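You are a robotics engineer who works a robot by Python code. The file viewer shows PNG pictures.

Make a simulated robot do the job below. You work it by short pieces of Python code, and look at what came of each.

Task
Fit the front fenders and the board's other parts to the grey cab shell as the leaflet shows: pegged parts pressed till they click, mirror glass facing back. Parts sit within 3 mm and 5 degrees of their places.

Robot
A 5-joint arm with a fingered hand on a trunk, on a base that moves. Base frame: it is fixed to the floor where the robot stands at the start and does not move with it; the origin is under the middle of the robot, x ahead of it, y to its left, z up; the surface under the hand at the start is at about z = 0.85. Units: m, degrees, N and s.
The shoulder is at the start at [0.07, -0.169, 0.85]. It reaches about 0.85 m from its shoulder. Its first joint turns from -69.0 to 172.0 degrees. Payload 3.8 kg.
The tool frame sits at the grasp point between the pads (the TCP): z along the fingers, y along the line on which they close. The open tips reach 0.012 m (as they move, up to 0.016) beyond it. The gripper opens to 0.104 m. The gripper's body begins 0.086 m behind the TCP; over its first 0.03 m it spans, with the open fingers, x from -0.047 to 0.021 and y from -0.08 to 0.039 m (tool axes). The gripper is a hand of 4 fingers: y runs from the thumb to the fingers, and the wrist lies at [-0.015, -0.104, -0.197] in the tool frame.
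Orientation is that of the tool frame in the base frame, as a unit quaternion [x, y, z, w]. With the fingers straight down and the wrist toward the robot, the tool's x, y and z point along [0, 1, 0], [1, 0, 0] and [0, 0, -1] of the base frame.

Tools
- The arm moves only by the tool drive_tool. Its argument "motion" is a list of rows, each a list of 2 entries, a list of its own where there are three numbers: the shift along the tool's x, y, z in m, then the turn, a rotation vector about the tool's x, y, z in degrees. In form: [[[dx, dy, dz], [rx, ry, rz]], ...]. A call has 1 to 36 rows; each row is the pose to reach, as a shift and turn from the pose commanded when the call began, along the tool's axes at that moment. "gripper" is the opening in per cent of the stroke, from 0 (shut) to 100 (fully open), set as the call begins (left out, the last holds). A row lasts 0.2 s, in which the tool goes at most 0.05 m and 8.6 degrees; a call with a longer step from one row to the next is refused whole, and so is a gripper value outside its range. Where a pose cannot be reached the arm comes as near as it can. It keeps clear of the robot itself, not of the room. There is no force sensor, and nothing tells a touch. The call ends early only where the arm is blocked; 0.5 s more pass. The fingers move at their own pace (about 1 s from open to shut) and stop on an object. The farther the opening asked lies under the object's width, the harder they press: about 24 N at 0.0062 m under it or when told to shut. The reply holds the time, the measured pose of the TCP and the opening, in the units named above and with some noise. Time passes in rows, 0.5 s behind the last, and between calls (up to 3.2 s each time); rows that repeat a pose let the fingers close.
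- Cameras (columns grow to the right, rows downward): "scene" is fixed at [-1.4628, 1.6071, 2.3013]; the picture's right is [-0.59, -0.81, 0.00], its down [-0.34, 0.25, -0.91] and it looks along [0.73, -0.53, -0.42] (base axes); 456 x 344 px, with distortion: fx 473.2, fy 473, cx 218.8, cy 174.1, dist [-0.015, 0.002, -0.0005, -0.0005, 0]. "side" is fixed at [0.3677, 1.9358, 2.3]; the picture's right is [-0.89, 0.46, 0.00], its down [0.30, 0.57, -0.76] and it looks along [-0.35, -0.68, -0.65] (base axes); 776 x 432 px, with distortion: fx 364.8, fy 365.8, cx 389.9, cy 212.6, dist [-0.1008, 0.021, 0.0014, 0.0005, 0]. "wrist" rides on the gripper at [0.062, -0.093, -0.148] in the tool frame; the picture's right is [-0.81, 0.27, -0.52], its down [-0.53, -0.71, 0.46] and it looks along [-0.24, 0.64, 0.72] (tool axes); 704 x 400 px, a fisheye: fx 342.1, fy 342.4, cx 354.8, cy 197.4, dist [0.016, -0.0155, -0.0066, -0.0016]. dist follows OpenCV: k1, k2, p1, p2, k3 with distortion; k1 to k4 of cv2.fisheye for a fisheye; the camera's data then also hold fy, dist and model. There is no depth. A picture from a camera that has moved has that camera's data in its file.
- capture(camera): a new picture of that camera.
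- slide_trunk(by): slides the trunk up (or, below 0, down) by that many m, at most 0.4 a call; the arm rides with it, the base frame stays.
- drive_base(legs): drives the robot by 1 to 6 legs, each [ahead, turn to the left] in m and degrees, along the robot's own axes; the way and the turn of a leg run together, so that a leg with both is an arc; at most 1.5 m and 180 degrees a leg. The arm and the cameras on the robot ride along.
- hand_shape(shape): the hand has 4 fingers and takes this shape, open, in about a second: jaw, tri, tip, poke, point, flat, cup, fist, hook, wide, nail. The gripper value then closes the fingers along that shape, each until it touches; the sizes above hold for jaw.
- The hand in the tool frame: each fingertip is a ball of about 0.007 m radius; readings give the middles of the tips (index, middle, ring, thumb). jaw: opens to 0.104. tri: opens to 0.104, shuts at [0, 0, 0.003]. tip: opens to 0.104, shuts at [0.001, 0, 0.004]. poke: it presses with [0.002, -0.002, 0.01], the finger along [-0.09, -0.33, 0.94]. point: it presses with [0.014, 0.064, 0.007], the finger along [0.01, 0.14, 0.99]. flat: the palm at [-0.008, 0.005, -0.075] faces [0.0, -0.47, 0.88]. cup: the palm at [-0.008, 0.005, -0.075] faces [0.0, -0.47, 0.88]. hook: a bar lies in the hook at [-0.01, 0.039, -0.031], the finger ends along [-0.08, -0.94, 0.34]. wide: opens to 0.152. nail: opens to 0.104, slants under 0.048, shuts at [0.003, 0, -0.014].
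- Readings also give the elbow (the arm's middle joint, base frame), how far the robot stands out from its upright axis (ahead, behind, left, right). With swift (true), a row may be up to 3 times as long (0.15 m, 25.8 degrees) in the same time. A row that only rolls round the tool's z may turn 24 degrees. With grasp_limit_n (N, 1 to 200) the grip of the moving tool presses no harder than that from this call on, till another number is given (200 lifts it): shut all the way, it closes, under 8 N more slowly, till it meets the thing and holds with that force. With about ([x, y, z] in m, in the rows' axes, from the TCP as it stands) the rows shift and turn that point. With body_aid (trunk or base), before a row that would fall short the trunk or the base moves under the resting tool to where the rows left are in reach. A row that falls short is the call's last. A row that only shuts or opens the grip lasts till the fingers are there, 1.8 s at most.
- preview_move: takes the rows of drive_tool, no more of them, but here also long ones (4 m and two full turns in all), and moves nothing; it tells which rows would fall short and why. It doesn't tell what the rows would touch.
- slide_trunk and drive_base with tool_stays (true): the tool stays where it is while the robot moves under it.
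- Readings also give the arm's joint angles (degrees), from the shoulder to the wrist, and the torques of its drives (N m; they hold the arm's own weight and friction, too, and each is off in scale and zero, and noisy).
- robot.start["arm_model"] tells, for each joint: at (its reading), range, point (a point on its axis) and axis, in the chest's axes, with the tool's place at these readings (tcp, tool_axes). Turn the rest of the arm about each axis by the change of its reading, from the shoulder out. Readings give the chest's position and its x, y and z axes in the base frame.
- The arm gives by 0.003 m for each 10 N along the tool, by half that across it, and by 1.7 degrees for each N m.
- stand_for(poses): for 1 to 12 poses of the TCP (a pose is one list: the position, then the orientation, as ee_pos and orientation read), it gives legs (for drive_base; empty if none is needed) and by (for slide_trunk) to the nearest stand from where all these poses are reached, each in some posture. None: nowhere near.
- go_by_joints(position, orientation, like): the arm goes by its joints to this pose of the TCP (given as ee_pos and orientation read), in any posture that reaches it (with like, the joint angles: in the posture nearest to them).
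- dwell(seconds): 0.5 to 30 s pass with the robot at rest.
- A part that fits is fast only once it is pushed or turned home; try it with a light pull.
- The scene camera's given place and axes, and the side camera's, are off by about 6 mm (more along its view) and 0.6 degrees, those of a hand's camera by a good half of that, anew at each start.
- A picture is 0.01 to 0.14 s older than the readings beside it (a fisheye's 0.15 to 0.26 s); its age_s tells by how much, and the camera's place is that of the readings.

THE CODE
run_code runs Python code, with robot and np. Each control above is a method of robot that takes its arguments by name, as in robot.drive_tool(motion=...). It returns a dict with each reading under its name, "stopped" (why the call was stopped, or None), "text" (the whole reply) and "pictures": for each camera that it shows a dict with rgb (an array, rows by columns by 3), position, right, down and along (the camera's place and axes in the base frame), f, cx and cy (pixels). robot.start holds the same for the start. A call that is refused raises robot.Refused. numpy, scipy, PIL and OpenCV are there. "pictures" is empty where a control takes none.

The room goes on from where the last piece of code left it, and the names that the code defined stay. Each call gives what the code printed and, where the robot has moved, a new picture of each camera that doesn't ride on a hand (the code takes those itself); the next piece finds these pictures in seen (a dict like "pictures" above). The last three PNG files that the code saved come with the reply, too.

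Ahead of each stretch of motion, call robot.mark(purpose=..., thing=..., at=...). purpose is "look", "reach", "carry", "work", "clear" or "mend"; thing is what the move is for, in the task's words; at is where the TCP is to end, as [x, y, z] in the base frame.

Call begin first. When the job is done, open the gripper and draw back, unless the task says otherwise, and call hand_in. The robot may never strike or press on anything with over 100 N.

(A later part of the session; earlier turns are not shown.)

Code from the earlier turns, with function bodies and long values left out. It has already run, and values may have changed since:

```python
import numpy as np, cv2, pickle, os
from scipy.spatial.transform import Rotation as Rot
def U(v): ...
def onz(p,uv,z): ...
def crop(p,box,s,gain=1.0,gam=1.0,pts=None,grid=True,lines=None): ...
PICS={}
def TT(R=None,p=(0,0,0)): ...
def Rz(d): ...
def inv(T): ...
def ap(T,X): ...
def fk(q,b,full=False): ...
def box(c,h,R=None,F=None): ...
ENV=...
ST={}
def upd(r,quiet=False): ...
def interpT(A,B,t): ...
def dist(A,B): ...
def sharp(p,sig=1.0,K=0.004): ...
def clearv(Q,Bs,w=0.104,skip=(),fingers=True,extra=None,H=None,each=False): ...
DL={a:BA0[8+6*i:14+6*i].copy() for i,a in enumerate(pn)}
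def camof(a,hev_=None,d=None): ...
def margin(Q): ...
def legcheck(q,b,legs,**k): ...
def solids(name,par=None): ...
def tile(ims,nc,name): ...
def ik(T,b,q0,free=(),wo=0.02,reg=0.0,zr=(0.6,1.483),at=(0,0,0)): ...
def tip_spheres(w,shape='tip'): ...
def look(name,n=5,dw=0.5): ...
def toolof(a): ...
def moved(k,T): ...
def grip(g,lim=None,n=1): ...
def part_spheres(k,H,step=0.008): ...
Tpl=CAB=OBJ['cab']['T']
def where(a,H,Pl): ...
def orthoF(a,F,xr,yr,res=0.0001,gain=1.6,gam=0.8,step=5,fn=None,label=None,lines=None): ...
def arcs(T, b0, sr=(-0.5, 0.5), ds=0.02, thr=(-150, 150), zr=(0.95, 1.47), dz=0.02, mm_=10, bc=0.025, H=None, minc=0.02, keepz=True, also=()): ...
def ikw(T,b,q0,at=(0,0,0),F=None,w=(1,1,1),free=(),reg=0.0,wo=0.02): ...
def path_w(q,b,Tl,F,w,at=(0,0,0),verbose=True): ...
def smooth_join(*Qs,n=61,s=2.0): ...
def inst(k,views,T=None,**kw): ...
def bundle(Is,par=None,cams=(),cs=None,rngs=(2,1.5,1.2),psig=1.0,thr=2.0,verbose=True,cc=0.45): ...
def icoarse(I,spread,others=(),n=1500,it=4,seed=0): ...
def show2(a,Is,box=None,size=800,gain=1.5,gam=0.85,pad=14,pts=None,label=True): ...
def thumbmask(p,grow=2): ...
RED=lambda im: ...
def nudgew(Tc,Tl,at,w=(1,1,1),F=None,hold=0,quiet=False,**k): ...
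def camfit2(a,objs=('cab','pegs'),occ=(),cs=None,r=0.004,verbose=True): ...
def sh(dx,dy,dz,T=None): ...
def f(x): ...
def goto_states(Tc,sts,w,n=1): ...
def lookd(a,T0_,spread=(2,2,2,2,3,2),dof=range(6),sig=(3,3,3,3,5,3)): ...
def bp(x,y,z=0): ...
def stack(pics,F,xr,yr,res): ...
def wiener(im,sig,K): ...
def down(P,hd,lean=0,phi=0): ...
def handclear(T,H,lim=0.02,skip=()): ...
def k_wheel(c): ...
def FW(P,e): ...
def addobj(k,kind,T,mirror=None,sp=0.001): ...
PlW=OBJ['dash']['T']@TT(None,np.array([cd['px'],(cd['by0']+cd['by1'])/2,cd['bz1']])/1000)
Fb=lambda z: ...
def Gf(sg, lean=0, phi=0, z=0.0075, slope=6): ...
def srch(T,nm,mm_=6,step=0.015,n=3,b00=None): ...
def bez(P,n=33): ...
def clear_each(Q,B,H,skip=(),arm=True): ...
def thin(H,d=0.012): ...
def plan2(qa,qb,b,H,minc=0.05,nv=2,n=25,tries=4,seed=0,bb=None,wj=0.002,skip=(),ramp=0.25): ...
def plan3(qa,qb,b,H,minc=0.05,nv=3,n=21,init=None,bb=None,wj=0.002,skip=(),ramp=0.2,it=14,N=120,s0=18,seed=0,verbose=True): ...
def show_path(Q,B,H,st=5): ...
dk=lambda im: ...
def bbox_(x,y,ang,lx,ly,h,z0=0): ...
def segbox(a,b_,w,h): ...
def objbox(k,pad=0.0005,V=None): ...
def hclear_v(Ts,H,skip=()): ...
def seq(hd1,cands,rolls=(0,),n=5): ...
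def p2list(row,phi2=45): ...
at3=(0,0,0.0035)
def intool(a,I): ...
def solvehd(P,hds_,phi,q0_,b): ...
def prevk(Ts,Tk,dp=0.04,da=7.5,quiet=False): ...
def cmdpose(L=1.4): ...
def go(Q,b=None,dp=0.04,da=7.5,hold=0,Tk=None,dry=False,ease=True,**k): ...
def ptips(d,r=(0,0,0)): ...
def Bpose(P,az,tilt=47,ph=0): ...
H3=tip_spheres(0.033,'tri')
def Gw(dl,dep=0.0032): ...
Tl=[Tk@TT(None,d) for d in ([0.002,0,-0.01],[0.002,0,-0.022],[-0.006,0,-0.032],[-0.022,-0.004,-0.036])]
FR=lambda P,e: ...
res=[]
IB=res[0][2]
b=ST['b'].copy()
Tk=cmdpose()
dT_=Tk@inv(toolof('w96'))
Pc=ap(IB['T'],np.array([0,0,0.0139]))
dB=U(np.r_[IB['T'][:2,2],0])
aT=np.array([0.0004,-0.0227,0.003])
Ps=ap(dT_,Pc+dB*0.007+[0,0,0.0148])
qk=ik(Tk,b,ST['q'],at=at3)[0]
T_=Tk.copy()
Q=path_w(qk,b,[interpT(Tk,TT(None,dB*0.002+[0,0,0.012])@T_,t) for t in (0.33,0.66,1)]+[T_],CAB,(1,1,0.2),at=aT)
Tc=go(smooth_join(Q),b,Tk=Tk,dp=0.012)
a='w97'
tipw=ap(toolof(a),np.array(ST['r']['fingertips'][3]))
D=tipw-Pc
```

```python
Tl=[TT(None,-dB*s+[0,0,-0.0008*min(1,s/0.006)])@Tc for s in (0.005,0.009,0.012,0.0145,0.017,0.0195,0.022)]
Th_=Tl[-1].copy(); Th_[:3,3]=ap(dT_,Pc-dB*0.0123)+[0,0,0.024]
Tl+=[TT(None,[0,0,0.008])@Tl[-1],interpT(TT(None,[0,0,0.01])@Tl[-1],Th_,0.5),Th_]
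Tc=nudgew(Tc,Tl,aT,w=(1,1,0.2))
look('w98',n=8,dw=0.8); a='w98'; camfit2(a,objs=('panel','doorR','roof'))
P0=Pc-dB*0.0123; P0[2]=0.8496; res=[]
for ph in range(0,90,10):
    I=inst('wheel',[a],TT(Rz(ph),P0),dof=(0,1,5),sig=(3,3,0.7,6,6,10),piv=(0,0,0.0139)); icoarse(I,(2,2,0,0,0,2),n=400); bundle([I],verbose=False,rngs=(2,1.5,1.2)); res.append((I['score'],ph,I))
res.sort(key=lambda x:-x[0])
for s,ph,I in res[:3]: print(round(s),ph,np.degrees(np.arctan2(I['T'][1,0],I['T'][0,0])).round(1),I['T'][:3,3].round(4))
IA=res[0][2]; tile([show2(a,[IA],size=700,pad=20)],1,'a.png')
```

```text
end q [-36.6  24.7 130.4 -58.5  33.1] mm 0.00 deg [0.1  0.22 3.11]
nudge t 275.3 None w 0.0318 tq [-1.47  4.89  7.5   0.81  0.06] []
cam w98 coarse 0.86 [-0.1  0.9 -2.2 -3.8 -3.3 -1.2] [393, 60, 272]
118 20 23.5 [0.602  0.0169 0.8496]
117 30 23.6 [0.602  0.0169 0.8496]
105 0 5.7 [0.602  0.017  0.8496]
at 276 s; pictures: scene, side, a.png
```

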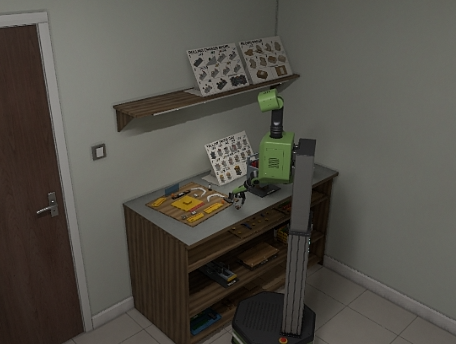

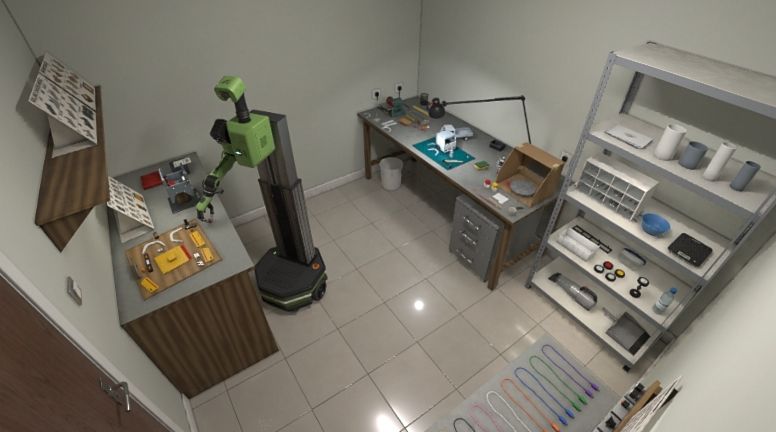

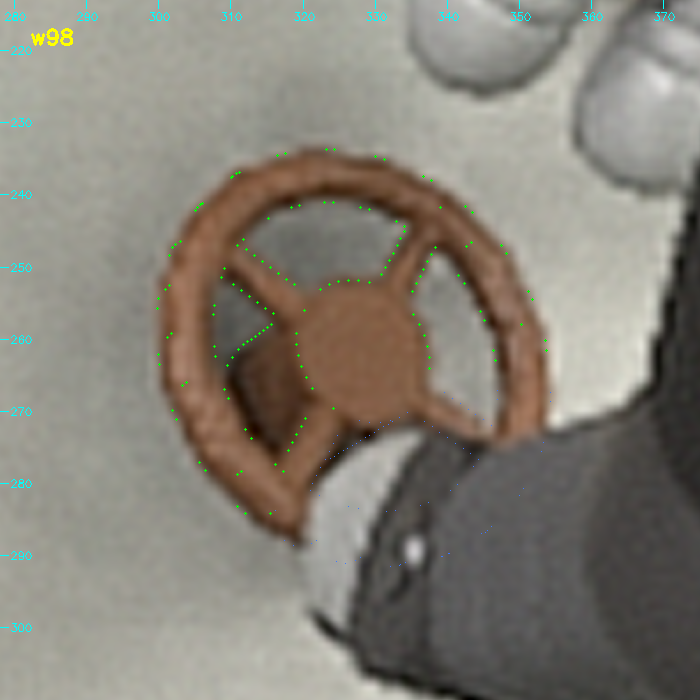

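```python
moved('wheel',IA['T']); b=ST['b'].copy(); ENV.pop('wheel',None)
for dl in (-14,-10,-6,76,80,84):
    T=IA['T']@Gw(dl); R=arcs(T,b,sr=(0,0),dz=0.01,thr=(-60,30),mm_=6); print(dl,np.degrees(np.arctan2(T[1,1],T[0,1])).round(1),len(R)); print(R[::4,[0,1,2,3,4,7,8]].round(2))
R=arcs(PlW@Gw(80),b,sr=(0,0),dz=0.02,thr=(-60,30),mm_=5); print(R[:,[0,1,2,3,4,7,8]].round(2))
```

```text
-14 9.5 0
[]
-10 13.5 0
[]
-6 17.5 0
[]
76 99.5 20
[[-59.34 104.32 128.41  -6.79  55.18  41.93   1.27]
 [-54.2  114.63 132.16  -5.99  62.07  36.46   1.23]
 [-48.12 122.95 134.94  -3.55  68.57  32.3    1.19]
 [-41.31 129.42 136.86   0.28  74.63  29.28   1.15]
 [-34.   134.32 137.96   5.28  80.29  27.22   1.11]]
80 103.5 26
[[-59.73 106.31 127.25  -3.8   53.49  41.96   1.27]
 [-54.44 116.24 130.91  -2.77  60.08  36.52   1.23]
 [-48.29 124.11 133.63  -0.2   66.25  32.44   1.19]
 [-41.49 130.17 135.53   3.67  72.02  29.52   1.15]
 [-34.24 134.72 136.62   8.63  77.44  27.52   1.11]
 [-26.77 138.05 136.88  14.51  82.61  26.32   1.07]
 [-19.32 140.42 136.28  21.09  87.57  25.75   1.03]]
84 107.5 25
[[-58.88 110.87 127.11  -0.75  53.35  40.53   1.26]
 [-53.24 119.89 130.43   0.88  59.56  35.5    1.22]
 [-46.86 126.88 132.89   3.9   65.33  31.82   1.18]
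 [-39.95 132.17 134.57   8.08  70.75  29.22   1.14]
 [-32.69 136.09 135.46  13.25  75.9   27.51   1.1 ]
 [-25.29 138.92 135.52  19.23  80.84  26.53   1.06]
 [-17.97 140.89 134.74  25.83  85.66  26.16   1.02]]
[[-60.9  106.83  86.7   38.    50.66  23.06   1.45]
 [-59.03 111.31  88.56  38.24  52.8   19.9    1.43]
 [-57.05 115.21  90.1   38.79  54.83  17.19   1.41]
 [-54.99 118.63  91.38  39.61  56.78  14.87   1.39]
 [-52.87 121.63  92.43  40.64  58.64  12.87   1.37]
 [-50.7  124.26  93.27  41.86  60.44  11.16   1.35]
 [-48.48 126.58  93.93  43.25  62.18   9.71   1.33]
 [-46.25 128.61  94.42  44.79  63.87   8.47   1.31]
 [-44.   130.41  94.73  46.47  65.52   7.44   1.29]
 [-41.75 131.98  94.88  48.28  67.14   6.58   1.27]
 [-39.51 133.37  94.86  50.21  68.73   5.89   1.25]
 [-37.29 134.58  94.66  52.25  70.3    5.34   1.23]
 [-35.1  135.65  94.3   54.39  71.86   4.94   1.21]
 [-32.95 136.59  93.77  56.64  73.4    4.66   1.19]
 [-30.84 137.41  93.06  58.98  74.93   4.51   1.17]
 [-28.79 138.12  92.17  61.4   76.45   4.47   1.15]
 [-26.8  138.74  91.1   63.92  77.97   4.54   1.13]
 [-24.89 139.29  89.85  66.52  79.47   4.71   1.11]
 [-23.05 139.76  88.4   69.2   80.98   4.99   1.09]
 [-21.3  140.18  86.75  71.95  82.48   5.37   1.07]
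 [-19.65 140.54  84.9   74.8   83.97   5.85   1.05]
 [-18.11 140.86  82.82  77.72  85.47   6.43   1.03]
 [-16.67 141.15  80.52  80.73  86.96   7.11   1.01]
 [-15.36 141.4   77.96  83.84  88.44   7.89   0.99]
 [-14.18 141.63  75.14  87.06  89.91   8.78   0.97]
 [-52.81 121.71  92.45  40.67  58.69  12.82   1.37]]
at 276 s; pictures: none, as the robot has not moved
```

```python
TA=IA['T']@Gw(80); qA,bA,d,e=ik(TA,np.r_[b[:3],1.267],np.array([-59.7,106,127,-4,53.]),free=[3],wo=0.1); print(qA.round(1),bA,d,e,margin(qA))
qH,_,d,e=ikw(TT(None,[0,0,0.022])@TA,bA,qA,at=at3); print(qH.round(1),e); Ho=tip_spheres(0.044,'tri')
ENV['wheel']=box([0,0,0.008],[0.018,0.018,0.009],F=IA['T']); qk=ik(cmdpose(),b,ST['q'],at=at3)[0]
Q=plan3(qk,qH,b,Ho,minc=0.04,s0=10); show_path(Q,b,Ho); go(Q,b,dry=True); print(clearv(np.tile(qH,(6,1)),np.linspace(b,bA,6),H=Ho,each=True),clearv(qA[None],bA,H=Ho,each=True))
```

```text
[-59.4 107.  127.5  -3.8  53.9] [ 0.2156  0.0108 41.5622  1.2674] 1.9877720880183556e-12 2.6453598067194616e-13 [6.5762]
[-58.7 111.7 116.3  23.6  61.1] [ 4.9265 14.2587  6.3633]
plan cost 0.38 len 0.10 (direct 0.10) minclear 0.012 mid 0.049 margin 7 self 0.077
[[-37.     25.    131.    -59.     33.      0.602   0.016   0.886   0.012]
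 [-43.     35.    135.    -49.     37.      0.599   0.013   0.916   0.039]
 [-48.     46.    136.    -39.     42.      0.598   0.013   0.934   0.053]
 [-52.     58.    134.    -28.     46.      0.599   0.015   0.942   0.061]
 [-54.     69.    131.    -17.     50.      0.6     0.018   0.949   0.066]
 [-55.     80.    127.     -6.     53.      0.602   0.02    0.956   0.061]
 [-56.     90.    123.      5.     56.      0.602   0.021   0.965   0.063]
 [-57.    100.    119.     15.     58.      0.601   0.019   0.977   0.081]
 [-59.    112.    116.     24.     61.      0.603   0.016   0.988   0.108]]
len 0.10 {'bench': 0.0255, 'board': 0.0314, 'c_fpL': 0.0549, 'p_grille': 0.0448, 'wheel': 0.0123} self 0.077 margin 7
13 every row is in reach
{'bench': 0.0221, 'board': 0.0472, 'c_fpL': 0.0581, 'c_brkL': 0.0592, 'p_grille': 0.0532, 'wheel': 0.0099} {'bench': 0.0037, 'board': 0.0376, 'c_fpL': 0.0491, 'c_brkL': 0.0529, 'p_panel': 0.0564, 'p_grille': 0.049, 'wheel': 0.0014}
at 276 s; pictures: scene, side
```

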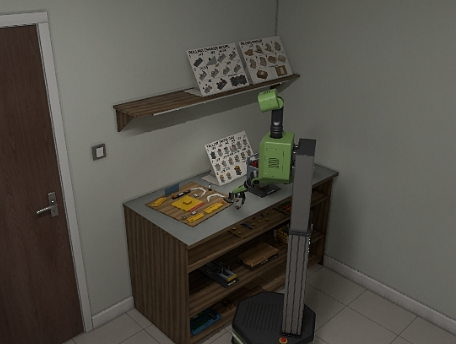

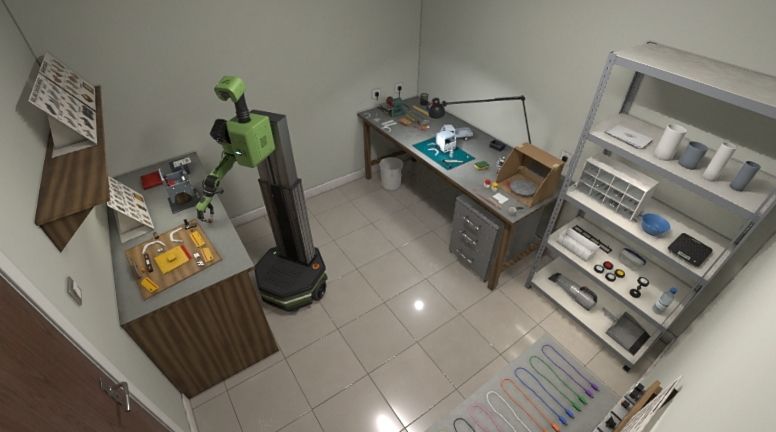

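```python
Q=plan3(qk,qA,b,Ho,minc=0.04,s0=10); print(clearv(Q,b,H=Ho,each=True))
robot.mark(purpose='mend',thing='steering wheel',at=[float(x) for x in TA[:3,3].round(3)])
Tc=go(Q,b,gripper=42); upd(robot.slide_trunk(by=float(bA[3]-ST['b'][3]+0.018)))
look('w99',n=8,dw=0.5); a='w99'; camfit2(a,objs=('panel','doorR','roof'))
I=inst('wheel',['w98',a],IA['T'],dof=(0,1,2,5),sig=(2,2,0.7,6,6,10),piv=(0,0,0.0139)); I2=dict(I,views=[a],dof=(0,1,5)); icoarse(I2,(1.5,1.5,0,0,0,2)); bundle([I2]); bundle([I]); print(I['T'][:3,3],I2['T'][:3,3])
print('in tool',(ap(inv(toolof(a))@I2['T'],np.array([0,0,0.0139]))*1000).round(1),toolof(a)[:3,2].round(3),ST['r']['fingertips'])
tile([crop(sharp(PICS[a]),(0,0,704,400),1.6,1.3,0.9,grid=False),show2(a,[I2],size=640,pad=20)],2,'a.png')
```

```text
plan cost 0.32 len 0.08 (direct 0.08) minclear 0.012 mid 0.049 margin 7 self 0.077
{'bench': 0.0255, 'board': 0.0314, 'p_grille': 0.0448, 'wheel': 0.0123}
rows 12 t 279.0 None q [-59.5 107.  127.6  -4.   53.7] w 0.0439 tq [ 5.97  5.72  4.02  0.71 -0.02] err [-0.29 -0.05  1.43] []
t 280.5 stop None tcp [0.6008, 0.0163, 0.8829] q [-59.5 107.  127.6  -4.   53.8] b [ 0.2151  0.0111 41.5622  1.2859] w 0.0439 tq [ 5.82  5.26  4.    0.69 -0.04]
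cam w99 coarse 0.78 [ 0.9  0.5  1.6 -1.7  0.1  0.9] [31, 28, 0]
  wheel  w99:223/0.37 moved [0.78 1.14 0.  ] [ 0.   0.  -2.3] sd [0.08 0.08 9.12]
  wheel  w98:169/0.59 w99:207/0.50 moved [0.16 0.42 0.84] [ 0.    0.   -1.48] sd [0.1  0.07 0.15 7.71]
[0.602  0.0174 0.8504] [0.6023 0.0183 0.8496]
in tool [-0.2  2.2 18.3] [ 0.003 -0.    -1.   ] [[0.0089, 0.0285, 0.0041], [-0.0079, 0.0286, 0.0038], [-0.0258, -0.0067, -0.0561], [0.0001, -0.0293, 0.0034]]
at 281 s; pictures: scene, side
```

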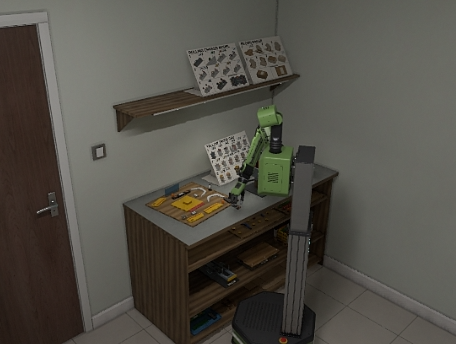

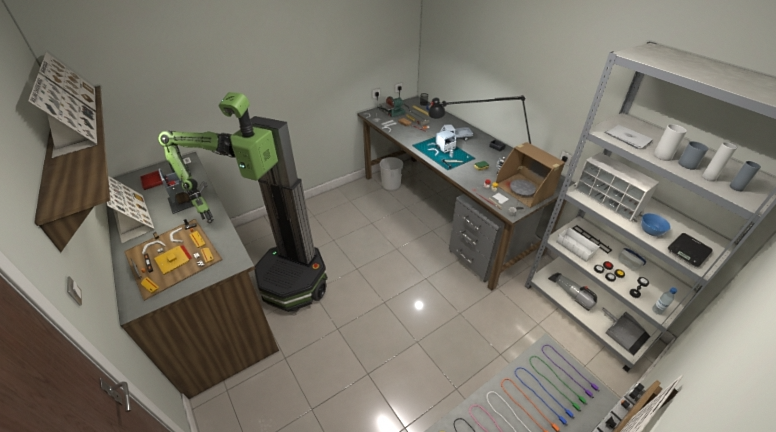

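```python
ST['bb']=ST['b'].copy(); Tc=cmdpose(); Tc=nudgew(Tc,[Tc@TT(None,[-0.0004,0.0016,0])],at3,w=(1,1,0.2),quiet=True)
upd(robot.slide_trunk(by=-0.0168))
look('w100',n=8,dw=0.5); a='w100'; DL[a]=DL['w99']*0.5
def wheelH(a,H,dof=(0,1,2,5),sig=(2,2,1,3,3,6),cons=()):
    PICS[a]['mask']=thumbmask(PICS[a]); I=inst('wheel',[a],H,hand=True,dof=dof,sig=sig,piv=(0,0,0.0139),cons=cons); icoarse(I,(1.2,1.2,0.5,1,1,2)); bundle([I]); print('rim centre in tool',(ap(I['T'],np.array([0,0,0.0139]))*1000).round(1),'axis',I['T'][:3,2].round(3),'yaw',np.degrees(np.arctan2(I['T'][0,0],I['T'][1,0])).round(1)); return I
Ih=wheelH(a,inv(toolof(a))@I2['T']); print(toolof(a)[:3,3],ST['r']['fingertips'])
tile([show2(a,[Ih],size=700,pad=20)],1,'a.png')
```

```text
t 282.6 stop None tcp [0.6028, 0.0179, 0.8673] q [-58.2 100.9 128.6  -6.5  54.5] b [ 0.2151  0.0105 41.5622  1.2698] w 0.0439 tq [ 4.95  6.11  4.25  0.69 -0.06]
  wheel hand w100:194/0.42 moved [ 0.48 -0.3  -0.29] [ 0.   0.  -0.3] sd [ 0.33  0.4   0.65 12.7 ]
rim centre in tool [0.9 0.4 2. ] axis [-0.003  0.04  -0.999] yaw -76.1
[0.6038 0.0178 0.8652] [[0.0089, 0.0285, 0.0041], [-0.0079, 0.0286, 0.0038], [-0.0258, -0.0067, -0.0561], [0.0001, -0.0293, 0.0034]]
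at 283 s; pictures: scene, side, a.png
```

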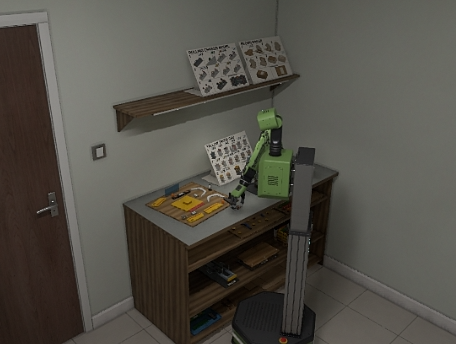

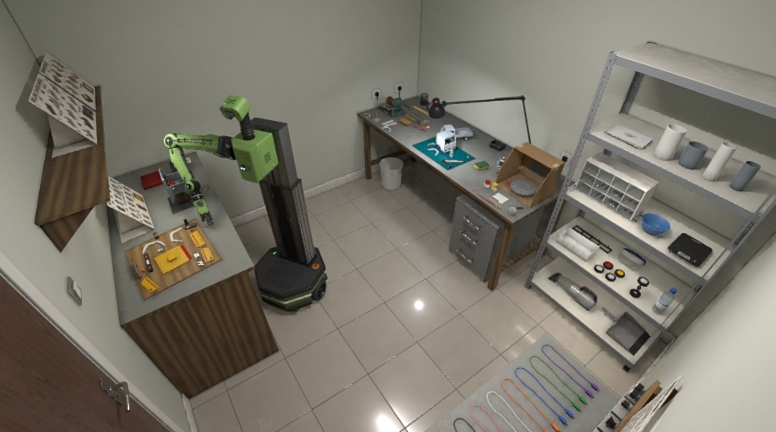

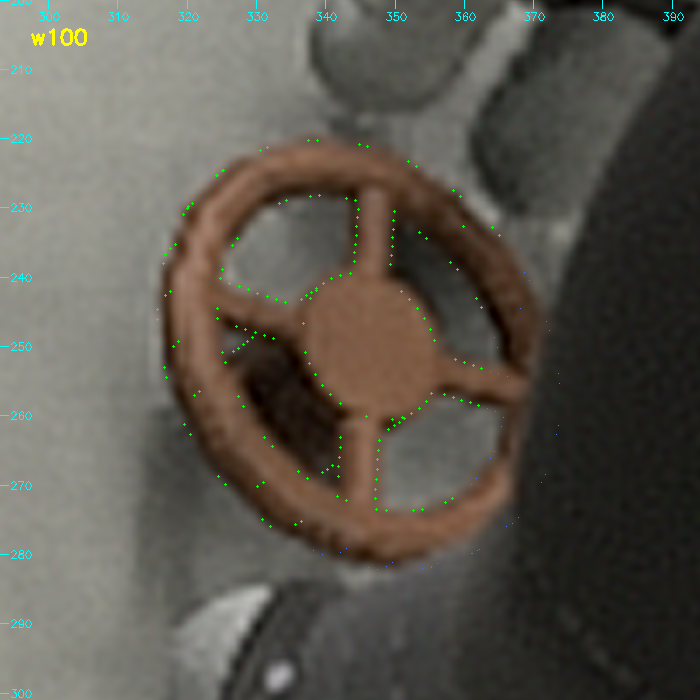

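```python
grip(31,3); ims=[]
for n_,dw in (('w101',0.5),('w102',1.5)):
    look(n_,n=8,dw=dw); Ih=wheelH(n_,Ih['T'],dof=range(6),sig=(2,2,1,2,2,5)); print(ST['r']['fingertips'],ST['r']['gripper_width']); ims.append(show2(n_,[Ih],box=(300,195,400,305),size=700))
tile(ims,2,'a.png')
```

```text
grip t 284.4 w 0.0298 tips [0.0095, 0.0231, 0.0041] [-0.0003, -0.0234, 0.0034] None
  wheel hand w101:177/0.30 moved [ 0.5  -0.2  -0.09] [-0.96 -0.79 -0.39] sd [ 0.38  0.5   0.77 14.2  15.11 14.22]
rim centre in tool [0.6 0.5 2.1] axis [ 0.014  0.053 -0.998] yaw -76.4
[[0.0082, 0.0238, 0.0056], [-0.0084, 0.0216, 0.0034], [-0.0253, -0.0066, -0.0572], [-0.0004, -0.0239, 0.002]] 0.0288
  wheel hand w102:164/0.31 moved [ 0.37  0.64 -0.26] [ 0.56  0.1  -0.76] sd [ 0.38  0.49  0.76 15.37 16.09 13.98]
rim centre in tool [0.4 1.1 2.4] axis [ 0.01   0.044 -0.999] yaw -77.2
[[0.0091, 0.023, 0.0034], [-0.0091, 0.0224, 0.0046], [-0.0247, -0.0063, -0.056], [-0.0004, -0.0239, 0.002]] 0.0307
at 286 s; pictures: scene, side, a.png
```

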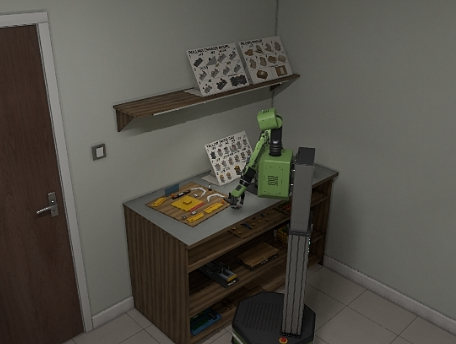

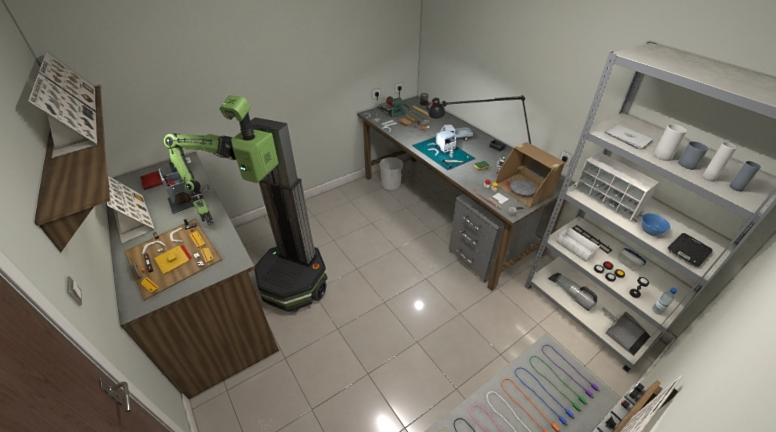

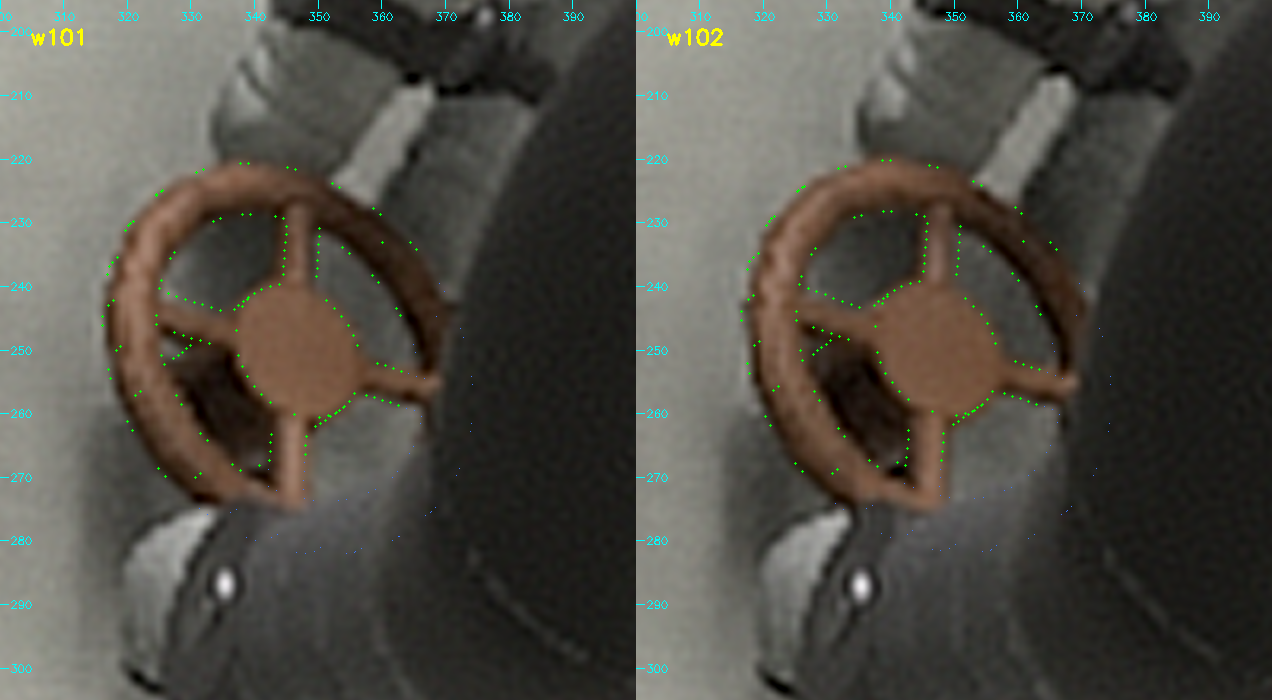

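```python
src='''
def imshift(a0,a1,box,fn=lambda im:RED(im)*255):
    A=fn(PICS[a0]['rgb'].astype(np.float32)).astype(np.float32); B=fn(PICS[a1]['rgb'].astype(np.float32)).astype(np.float32); x0,y0,x1,y1=box; X,Y=np.meshgrid(np.arange(x0,x1,dtype=np.float32),np.arange(y0,y1,dtype=np.float32)); T_=A[y0:y1,x0:x1]; T_=T_-T_.mean()
    def sc(d): W_=cv2.remap(B,X+np.float32(d[0]),Y+np.float32(d[1]),cv2.INTER_CUBIC); W_=W_-W_.mean(); return -(W_*T_).sum()/np.sqrt((W_**2).sum()*(T_**2).sum())
    G=[(x,y) for x in np.arange(-6,6.1,0.5) for y in np.arange(-6,6.1,0.5)]; d=np.array(min(G,key=sc)); d=np.array(min([(d[0]+x,d[1]+y) for x in np.arange(-.4,.41,.1) for y in np.arange(-.4,.41,.1)],key=sc)); return d.round(1),round(-float(sc(d)),2)
'''
open('lib17.py','a').write(src); exec(src)
robot.mark(purpose='carry',thing='steering wheel',at=[float(x) for x in (PlW@Gw(80))[:3,3].round(3)])
upd(robot.slide_trunk(by=0.01),True); ims=[]; bxw=(315,218,368,270)
for n_,dw in (('w103',0.5),('w104',2.0)):
    look(n_,n=8,dw=dw); print(ST['r']['t'],ST['r']['gripper_width'],imshift('w101',n_,bxw)); ims.append(crop(sharp(PICS[n_]),(300,195,400,305),6,1.5,0.85))
print(imshift('w101','w102',bxw)); tile(ims,2,'a.png')
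```

```text
287.5 0.0307 (array([ 0.8, -0.4]), 0.97)
289.5 0.0307 (array([ 0.8, -0.4]), 0.97)
(array([ 0.8, -0.4]), 0.99)
at 290 s; pictures: scene, side, a.png
```

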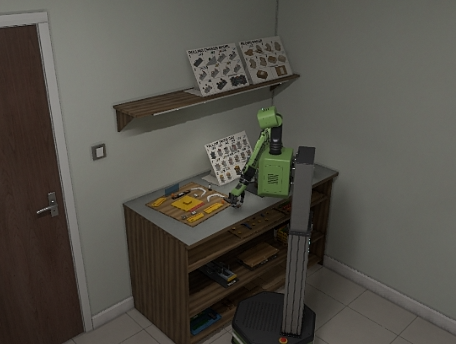

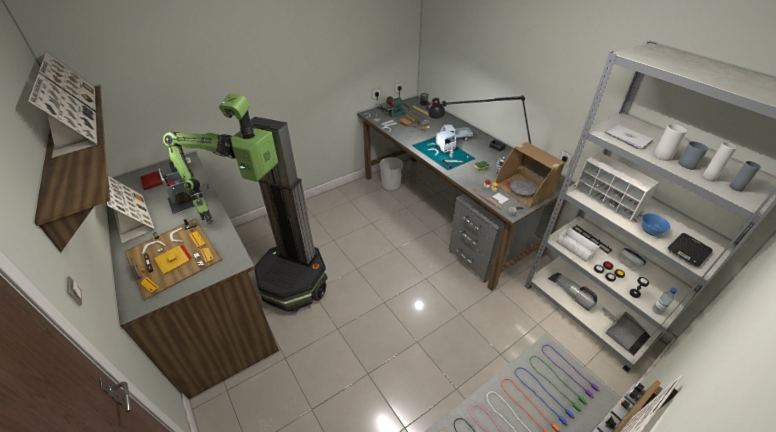

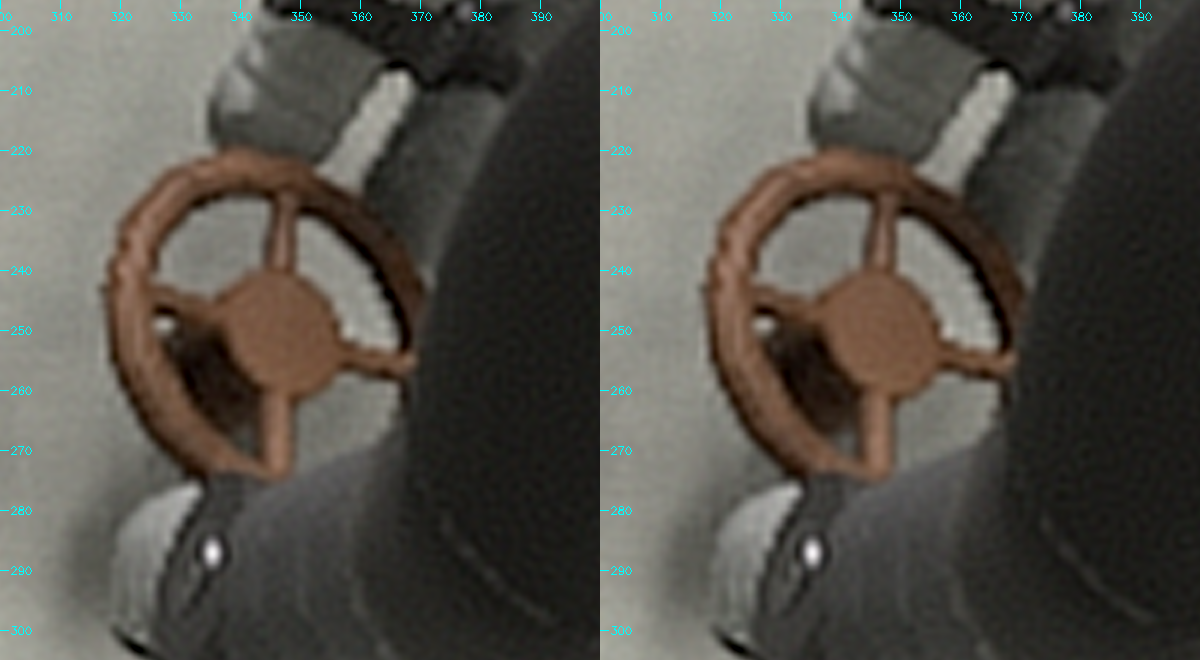

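```python
ENV.pop('wheel',None); Ih=wheelH('w104',Ih['T'],dof=range(6),sig=(2,2,1,2,2,5)); HW=Ih['T'].copy(); atW=HW[:3,3].copy(); HSw=np.r_[H3,part_spheres('wheel',HW,0.02)[::12]]
b=ST['b'].copy(); Tk=cmdpose(); qk=ik(Tk,b,ST['q'],at=at3)[0]
Tg=min([PlW@TT(Rz(k*90))@inv(HW) for k in range(4)],key=lambda T:-(T[:3,1]@CAB[:3,1])); print(handclear(Tg,H3,0.012))
qW,bW,d,e=ik(Tg,np.r_[b[:2],7.4,1.29],np.array([-44,130,95,46,66.]),free=[2],wo=0.1); print(qW.round(1),bW,d,e)
bU=b.copy(); bU[3]=1.29+0.085
Q=np.linspace(qk,qW,31); tl=lambda Q,b:np.array([np.degrees(np.arccos(np.clip((fk(q,b)@HW)[2,2],-1,1))) for q in Q]); print(tl(Q,bU)[::5].round(1))
Q2=[qk]
for q in Q[1:-1]:
    T=fk(q,bU); Rw=(T@HW)[:3,:3]; ax=np.cross(Rw[:,2],[0,0,1]); Tv=T.copy(); Tv[:3,:3]=Rot.from_rotvec(ax).as_matrix()@T[:3,:3]; Q2.append(ikw(Tv,bU,q,at=at3,w=(1,1,0.3))[0])
Q2=smooth_join(np.array(Q2+[qW])); print(tl(Q2,bU)[::30].round(1)); show_path(Q2,bU,HSw,st=30); print(legcheck(qW,bU,[[0,bW[2]-b[2]]],H=HSw)); go(Q2,b,dry=True,dp=0.025,da=5,Tk=Tk)
```

```text
wheel hand w104:184/0.28 moved [-0.33 -0.41  0.53] [0.45 0.93 4.88] sd [ 0.42  0.45  0.73 12.72 14.31 10.87]
rim centre in tool [0.3 0.6 1.9] axis [-0.008  0.041 -0.999] yaw -72.3
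{'c_sideL': 6.0, 'dash': -0.0, 'dashk': 9.3}
[-41.6 126.8  97.4  41.6  70.1] [0.2159 0.0106 7.055  1.29  ] 8.252325904466732e-13 1.3796278106705936e-13
[0.9 0.5 1.2 1.6 1.5 0.9 0. ]
[0.9 0.  0.2 0.3 0.3 0.2 0. ]
[[-58.    102.    129.     -8.     56.      0.602   0.018   0.973   0.107]
 [-55.    107.    124.      0.     58.      0.634   0.029   0.984   0.105]
 [-53.    112.    119.      9.     61.      0.664   0.039   1.      0.101]
 [-51.    116.    114.     17.     63.      0.692   0.048   1.02    0.114]
 [-48.    120.    108.     25.     65.      0.72    0.056   1.046   0.138]
 [-45.    123.    103.     33.     67.      0.746   0.064   1.079   0.146]
 [-42.    127.     98.     41.     70.      0.771   0.071   1.119   0.113]]
len 0.24 {} self 0.155 margin 8
({'c_rear': 0.0447, 'c_rpL': 0.0366, 'c_fpL': 0.0375}, 0.03, array([0.2159, 0.0106, 7.055 , 1.375 ]))
11 every row is in reach
at 290 s; pictures: scene, side
```

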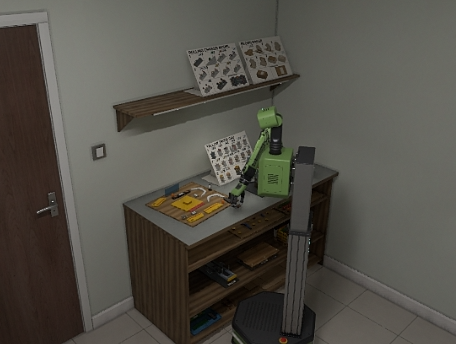

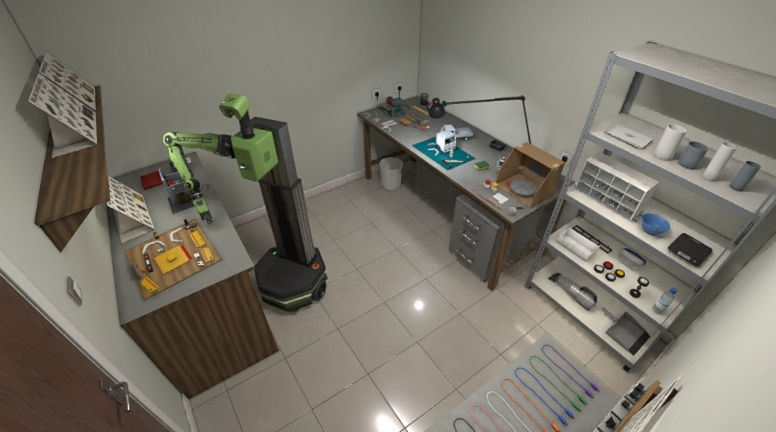

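```python
ims=[]
for a in ('w100','w104'):
    F=toolof(a)@HW@TT(None,[0,0,0.0139]); ims.append(orthoF(a,F,(-21,21),(-21,21),res=0.00005,gain=1.5,gam=0.85,step=5))
    im=ims[-1]; n=im.shape[0]; cv2.line(im,(n//2,0),(n//2,n),(0,255,0),1); cv2.line(im,(0,n//2),(n,n//2),(0,255,0),1)
tile(ims,2,'a.png')
```

```text
at 290 s; pictures: a.png
```

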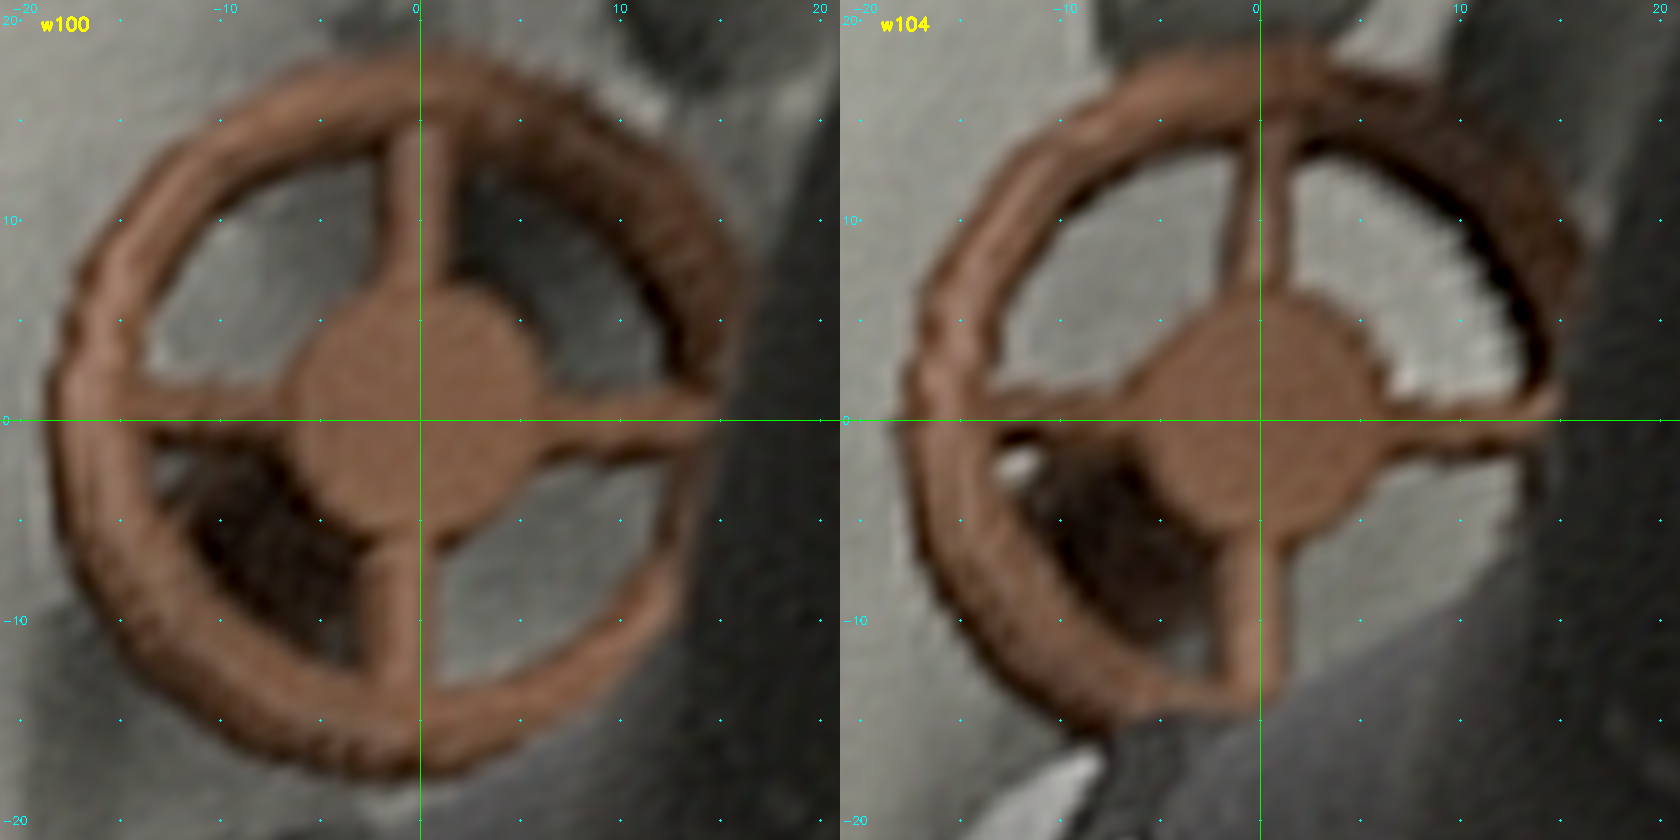

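```python
HW=HW@TT(Rz(-1.2)); PlW2=PlW@TT(Rz(1.5))
Tg=min([PlW2@TT(Rz(k*90))@inv(HW) for k in range(4)],key=lambda T:-(T[:3,1]@CAB[:3,1])); print(handclear(Tg,H3,0.012))
qW2,bW,d,e=ik(Tg,bW,qW,free=[2],wo=0.1); Q2=Q2+np.linspace(0,1,len(Q2))[:,None]*(qW2-qW); qW=qW2; print(qW.round(1),bW)
upd(robot.slide_trunk(by=float(bU[3]-b[3])),True)
Tc=go(Q2,ST['b'],dp=0.025,da=5)
look('w105',n=5,dw=0.5); s_=imshift('w104','w105',bxw); print(s_,ST['r']['gripper_width'])
if s_[1]>0.7 and np.abs(s_[0]).max()<2:
    upd(robot.drive_base(legs=[[0,float(bW[2]-ST['b'][2])]]))
    look('w106',n=8,dw=0.5); print(imshift('w104','w106',bxw))
a=list(PICS)[-1]; tile([crop(sharp(PICS[a]),(0,0,704,400),2,1.3,0.9,grid=False)],1,'a.png')
```

```text
{'c_sideL': 6.1, 'dash': 1.0, 'dashk': 9.5}
[-42.2 127.1  96.3  43.8  68.1] [0.2159 0.0106 7.3966 1.29  ]
rows 11 t 293.9 None q [-42.3 127.1  96.1  43.9  68. ] w 0.0307 tq [11.57  8.56  0.19  0.41  0.02] err [ 0.21 -1.42 -0.62] []
(array([-0.4,  1.1]), 0.64) 0.0307
at 294 s; pictures: scene, side, a.png
```

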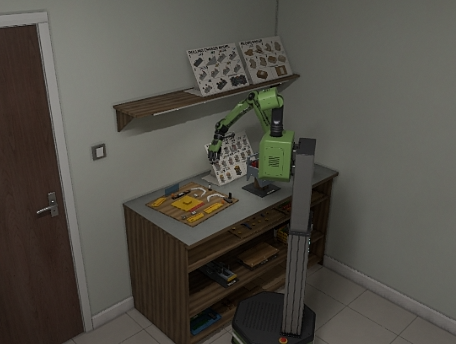

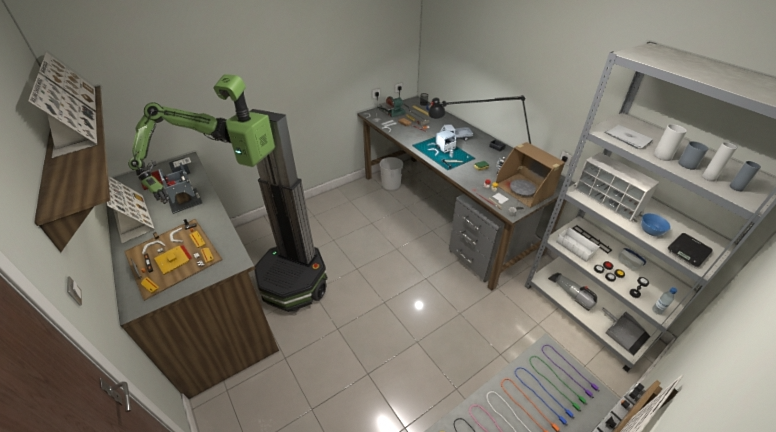

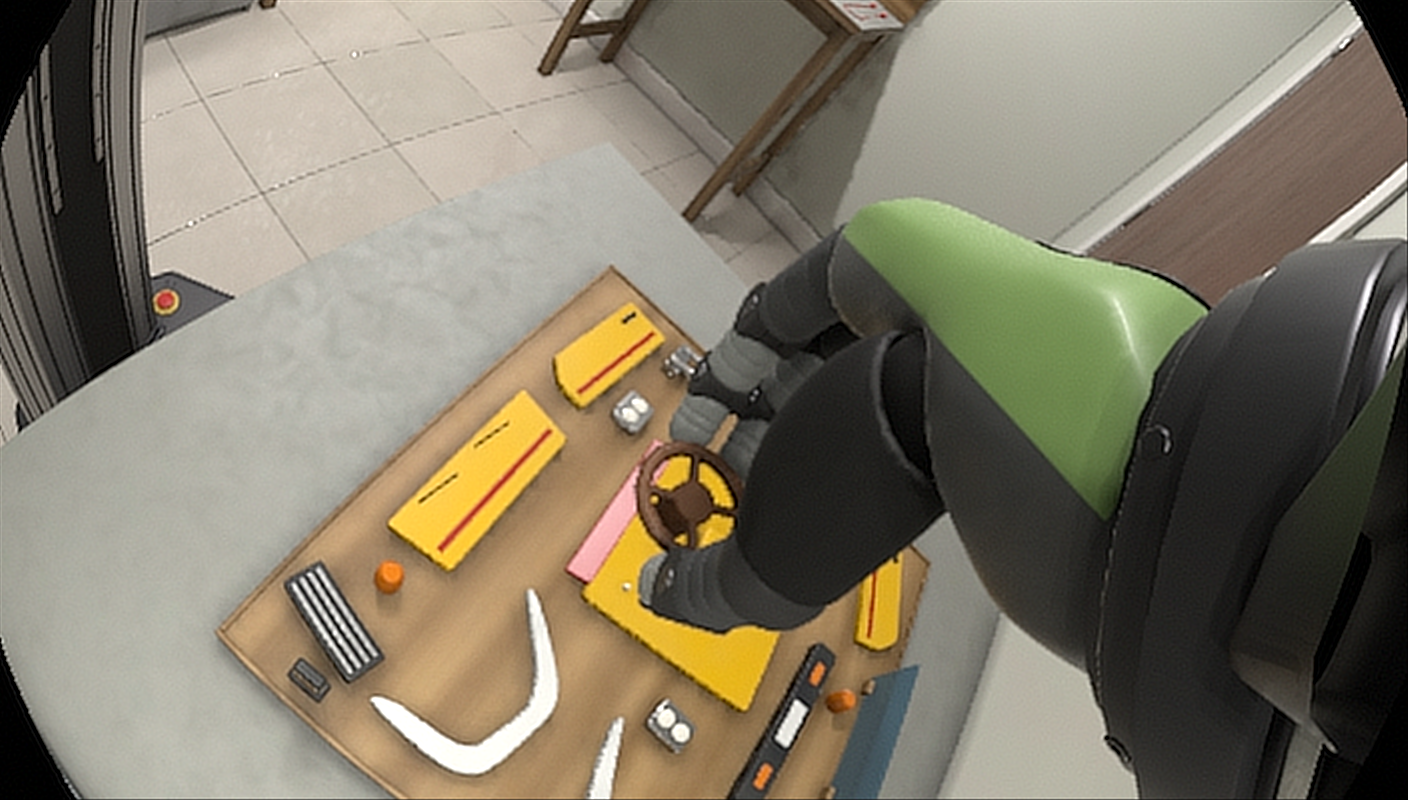

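```python
upd(robot.drive_base(legs=[[0,float(bW[2]-ST['b'][2])]]))
look('w106',n=8,dw=0.5); a='w106'; print(imshift('w104','w106',bxw)); camfit2(a,objs=('cab','pegs','dash'))
Ih=wheelH(a,HW,dof=range(6),sig=(1,1,0.7,2,2,2)); where(a,Ih['T'],PlW)
tile([crop(sharp(PICS[a]),(0,0,704,400),2,1.3,0.9,grid=False)],1,'a.png')
```

```text
t 296.6 stop None tcp [0.7074, -0.2576, 1.1234] q [-42.3 127.1  96.   44.   68. ] b [0.2139 0.0112 7.1691 1.3765] w 0.0307 tq [10.9   9.13 -0.12  0.41  0.08]
(array([ 0.2, -0. ]), 0.96)
cam w106 coarse 0.71 [-1.7  1.5 -0.1  1.4  2.3 -0.4] [611, 245, 159]
  wheel hand w106:193/0.32 moved [-0.08  0.26 -0.18] [1.44 0.99 0.44] sd [ 0.31  0.3   0.52 12.34 13.    9.98]
rim centre in tool [0.2 0.5 2.1] axis [-0.032  0.022 -0.999] yaw -73.1
at 297 s; pictures: scene, side, a.png
```

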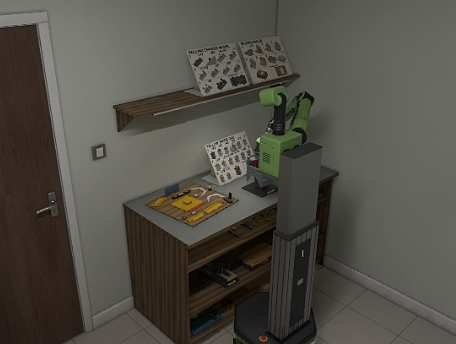

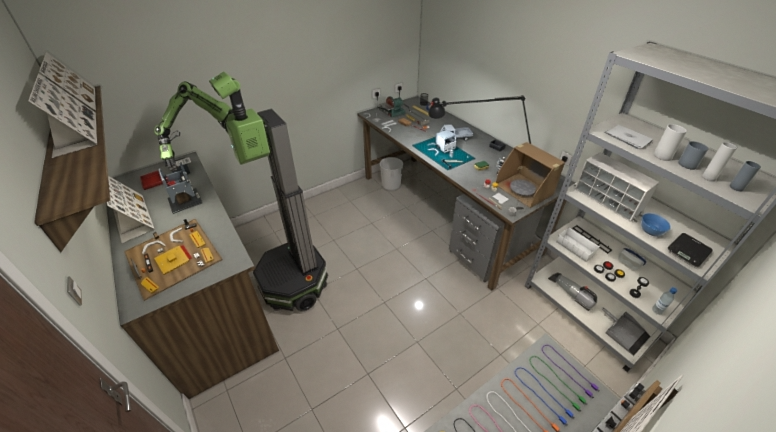

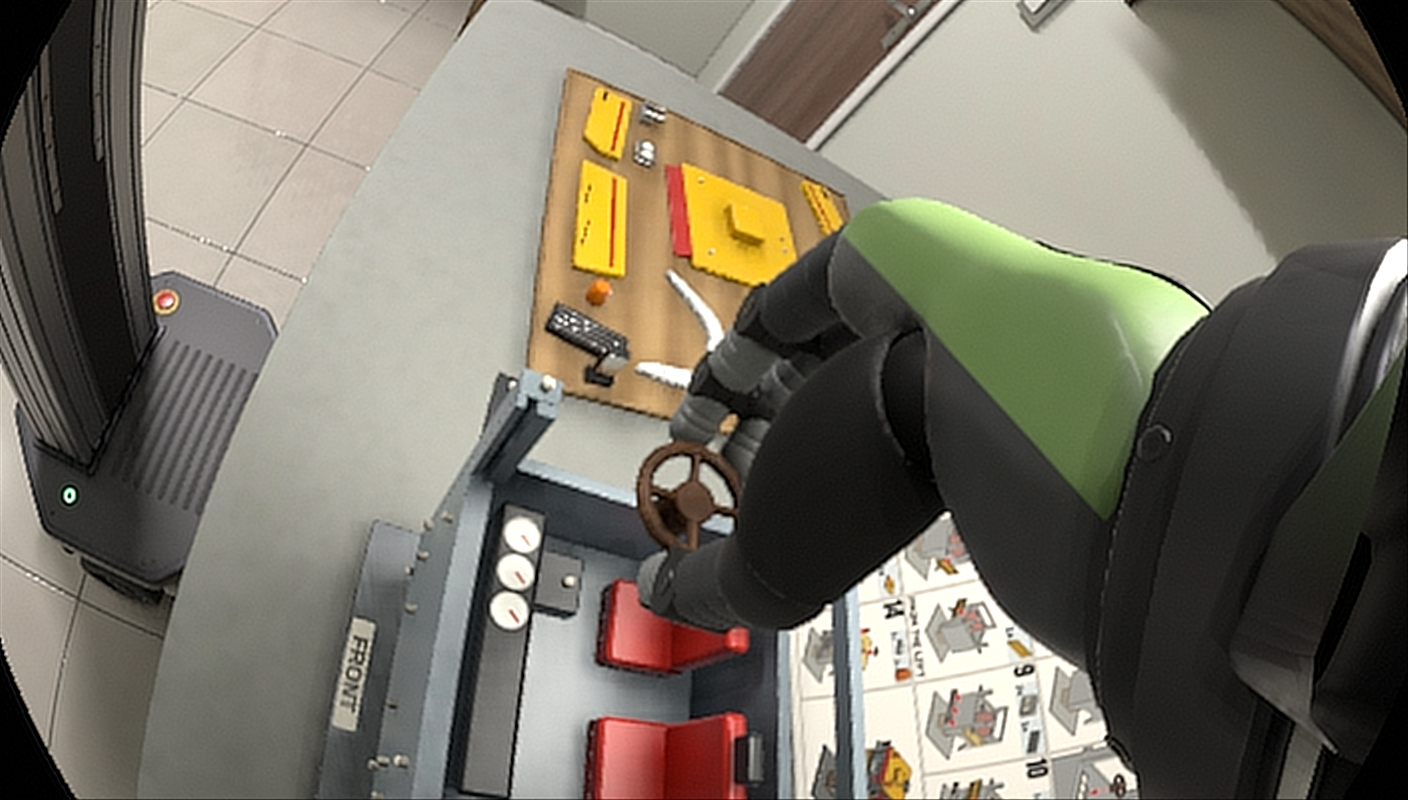

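```python
src='''
def off(a,H,Pl,X=(0,0,0),say=True):
    T=toolof(a)@H; d=CAB[:3,:3].T@(ap(T,np.array(X,float))-ap(Pl,np.array(X,float)))*1000; r=np.degrees(CAB[:3,:3].T@Rot.from_matrix(T[:3,:3]@Pl[:3,:3].T).as_rotvec())
    if say: print(a,'off mm',d.round(2),'deg',r.round(2))
    return d,r
'''
open('lib17.py','a').write(src); exec(src)
PlWk=min([PlW@TT(Rz(k*90)) for k in range(4)],key=lambda P:dist(P,toolof(a)@HW)[1])
HWm=interpT(HW,Ih['T'],0.5); d,r=off(a,HWm,PlWk)
ST['bb']=ST['b'].copy(); Tc=cmdpose(); Tc=nudgew(Tc,[sh(-d[0]*t,-d[1]*t,0) for t in (0.5,1)],atW,w=(1,1,0.3))
upd(robot.slide_trunk(by=float(-(d[2]-12)/1000)))
look('w107',n=8,dw=0.5); a='w107'; print(imshift('w104',a,bxw)); camfit2(a,objs=('cab','pegs','dash'),occ=[dict(Ih,views=[a])]); d,r=off(a,HWm,PlWk)
tile([show2(a,[dict(Ih,views=[a],T=HWm),inst('dash',[a])],box=(270,200,390,320),size=900)],1,'a.png')
```

```text
w106 off mm [-1.79 -4.01 85.47] deg [0.71 0.28 1.57]
end q [-41.7 127.2  97.6  41.1  69.9] mm 0.00 deg [-0.44 -0.29 -2.14]
nudge t 297.9 None w 0.0307 tq [12.11  8.68  0.21  0.52  0.04] []
t 299.3 stop None tcp [0.7088, -0.2528, 1.0517] q [-41.7 127.1  97.3  41.9  69.8] b [0.2145 0.0113 7.1982 1.3041] w 0.0307 tq [11.03  8.    0.19  0.34 -0.05]
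(array([ 0.1, -0.3]), 0.89)
Traceback (most recent call last):
  File "code262", line 12, in <module>
    look('w107',n=8,dw=0.5); a='w107'; print(imshift('w104',a,bxw)); camfit2(a,objs=('cab','pegs','dash'),occ=[dict(Ih,views=[a])]); d,r=off(a,HWm,PlWk)
                                                                     ~~~~~~~^^^^^^^^^^^^^^^^^^^^^^^^^^^^^^^^^^^^^^^^^^^^^^^^^^^^^^^
  File "code146", line 9, in camfit2
    oc=[dict(kind=OBJ[j]['kind'],mirror=OBJ[j].get('mirror'),T=Ts[j]) for j in occ]
                  ~~~^^^
TypeError: unhashable type: 'dict'
at 300 s; pictures: scene, side
```

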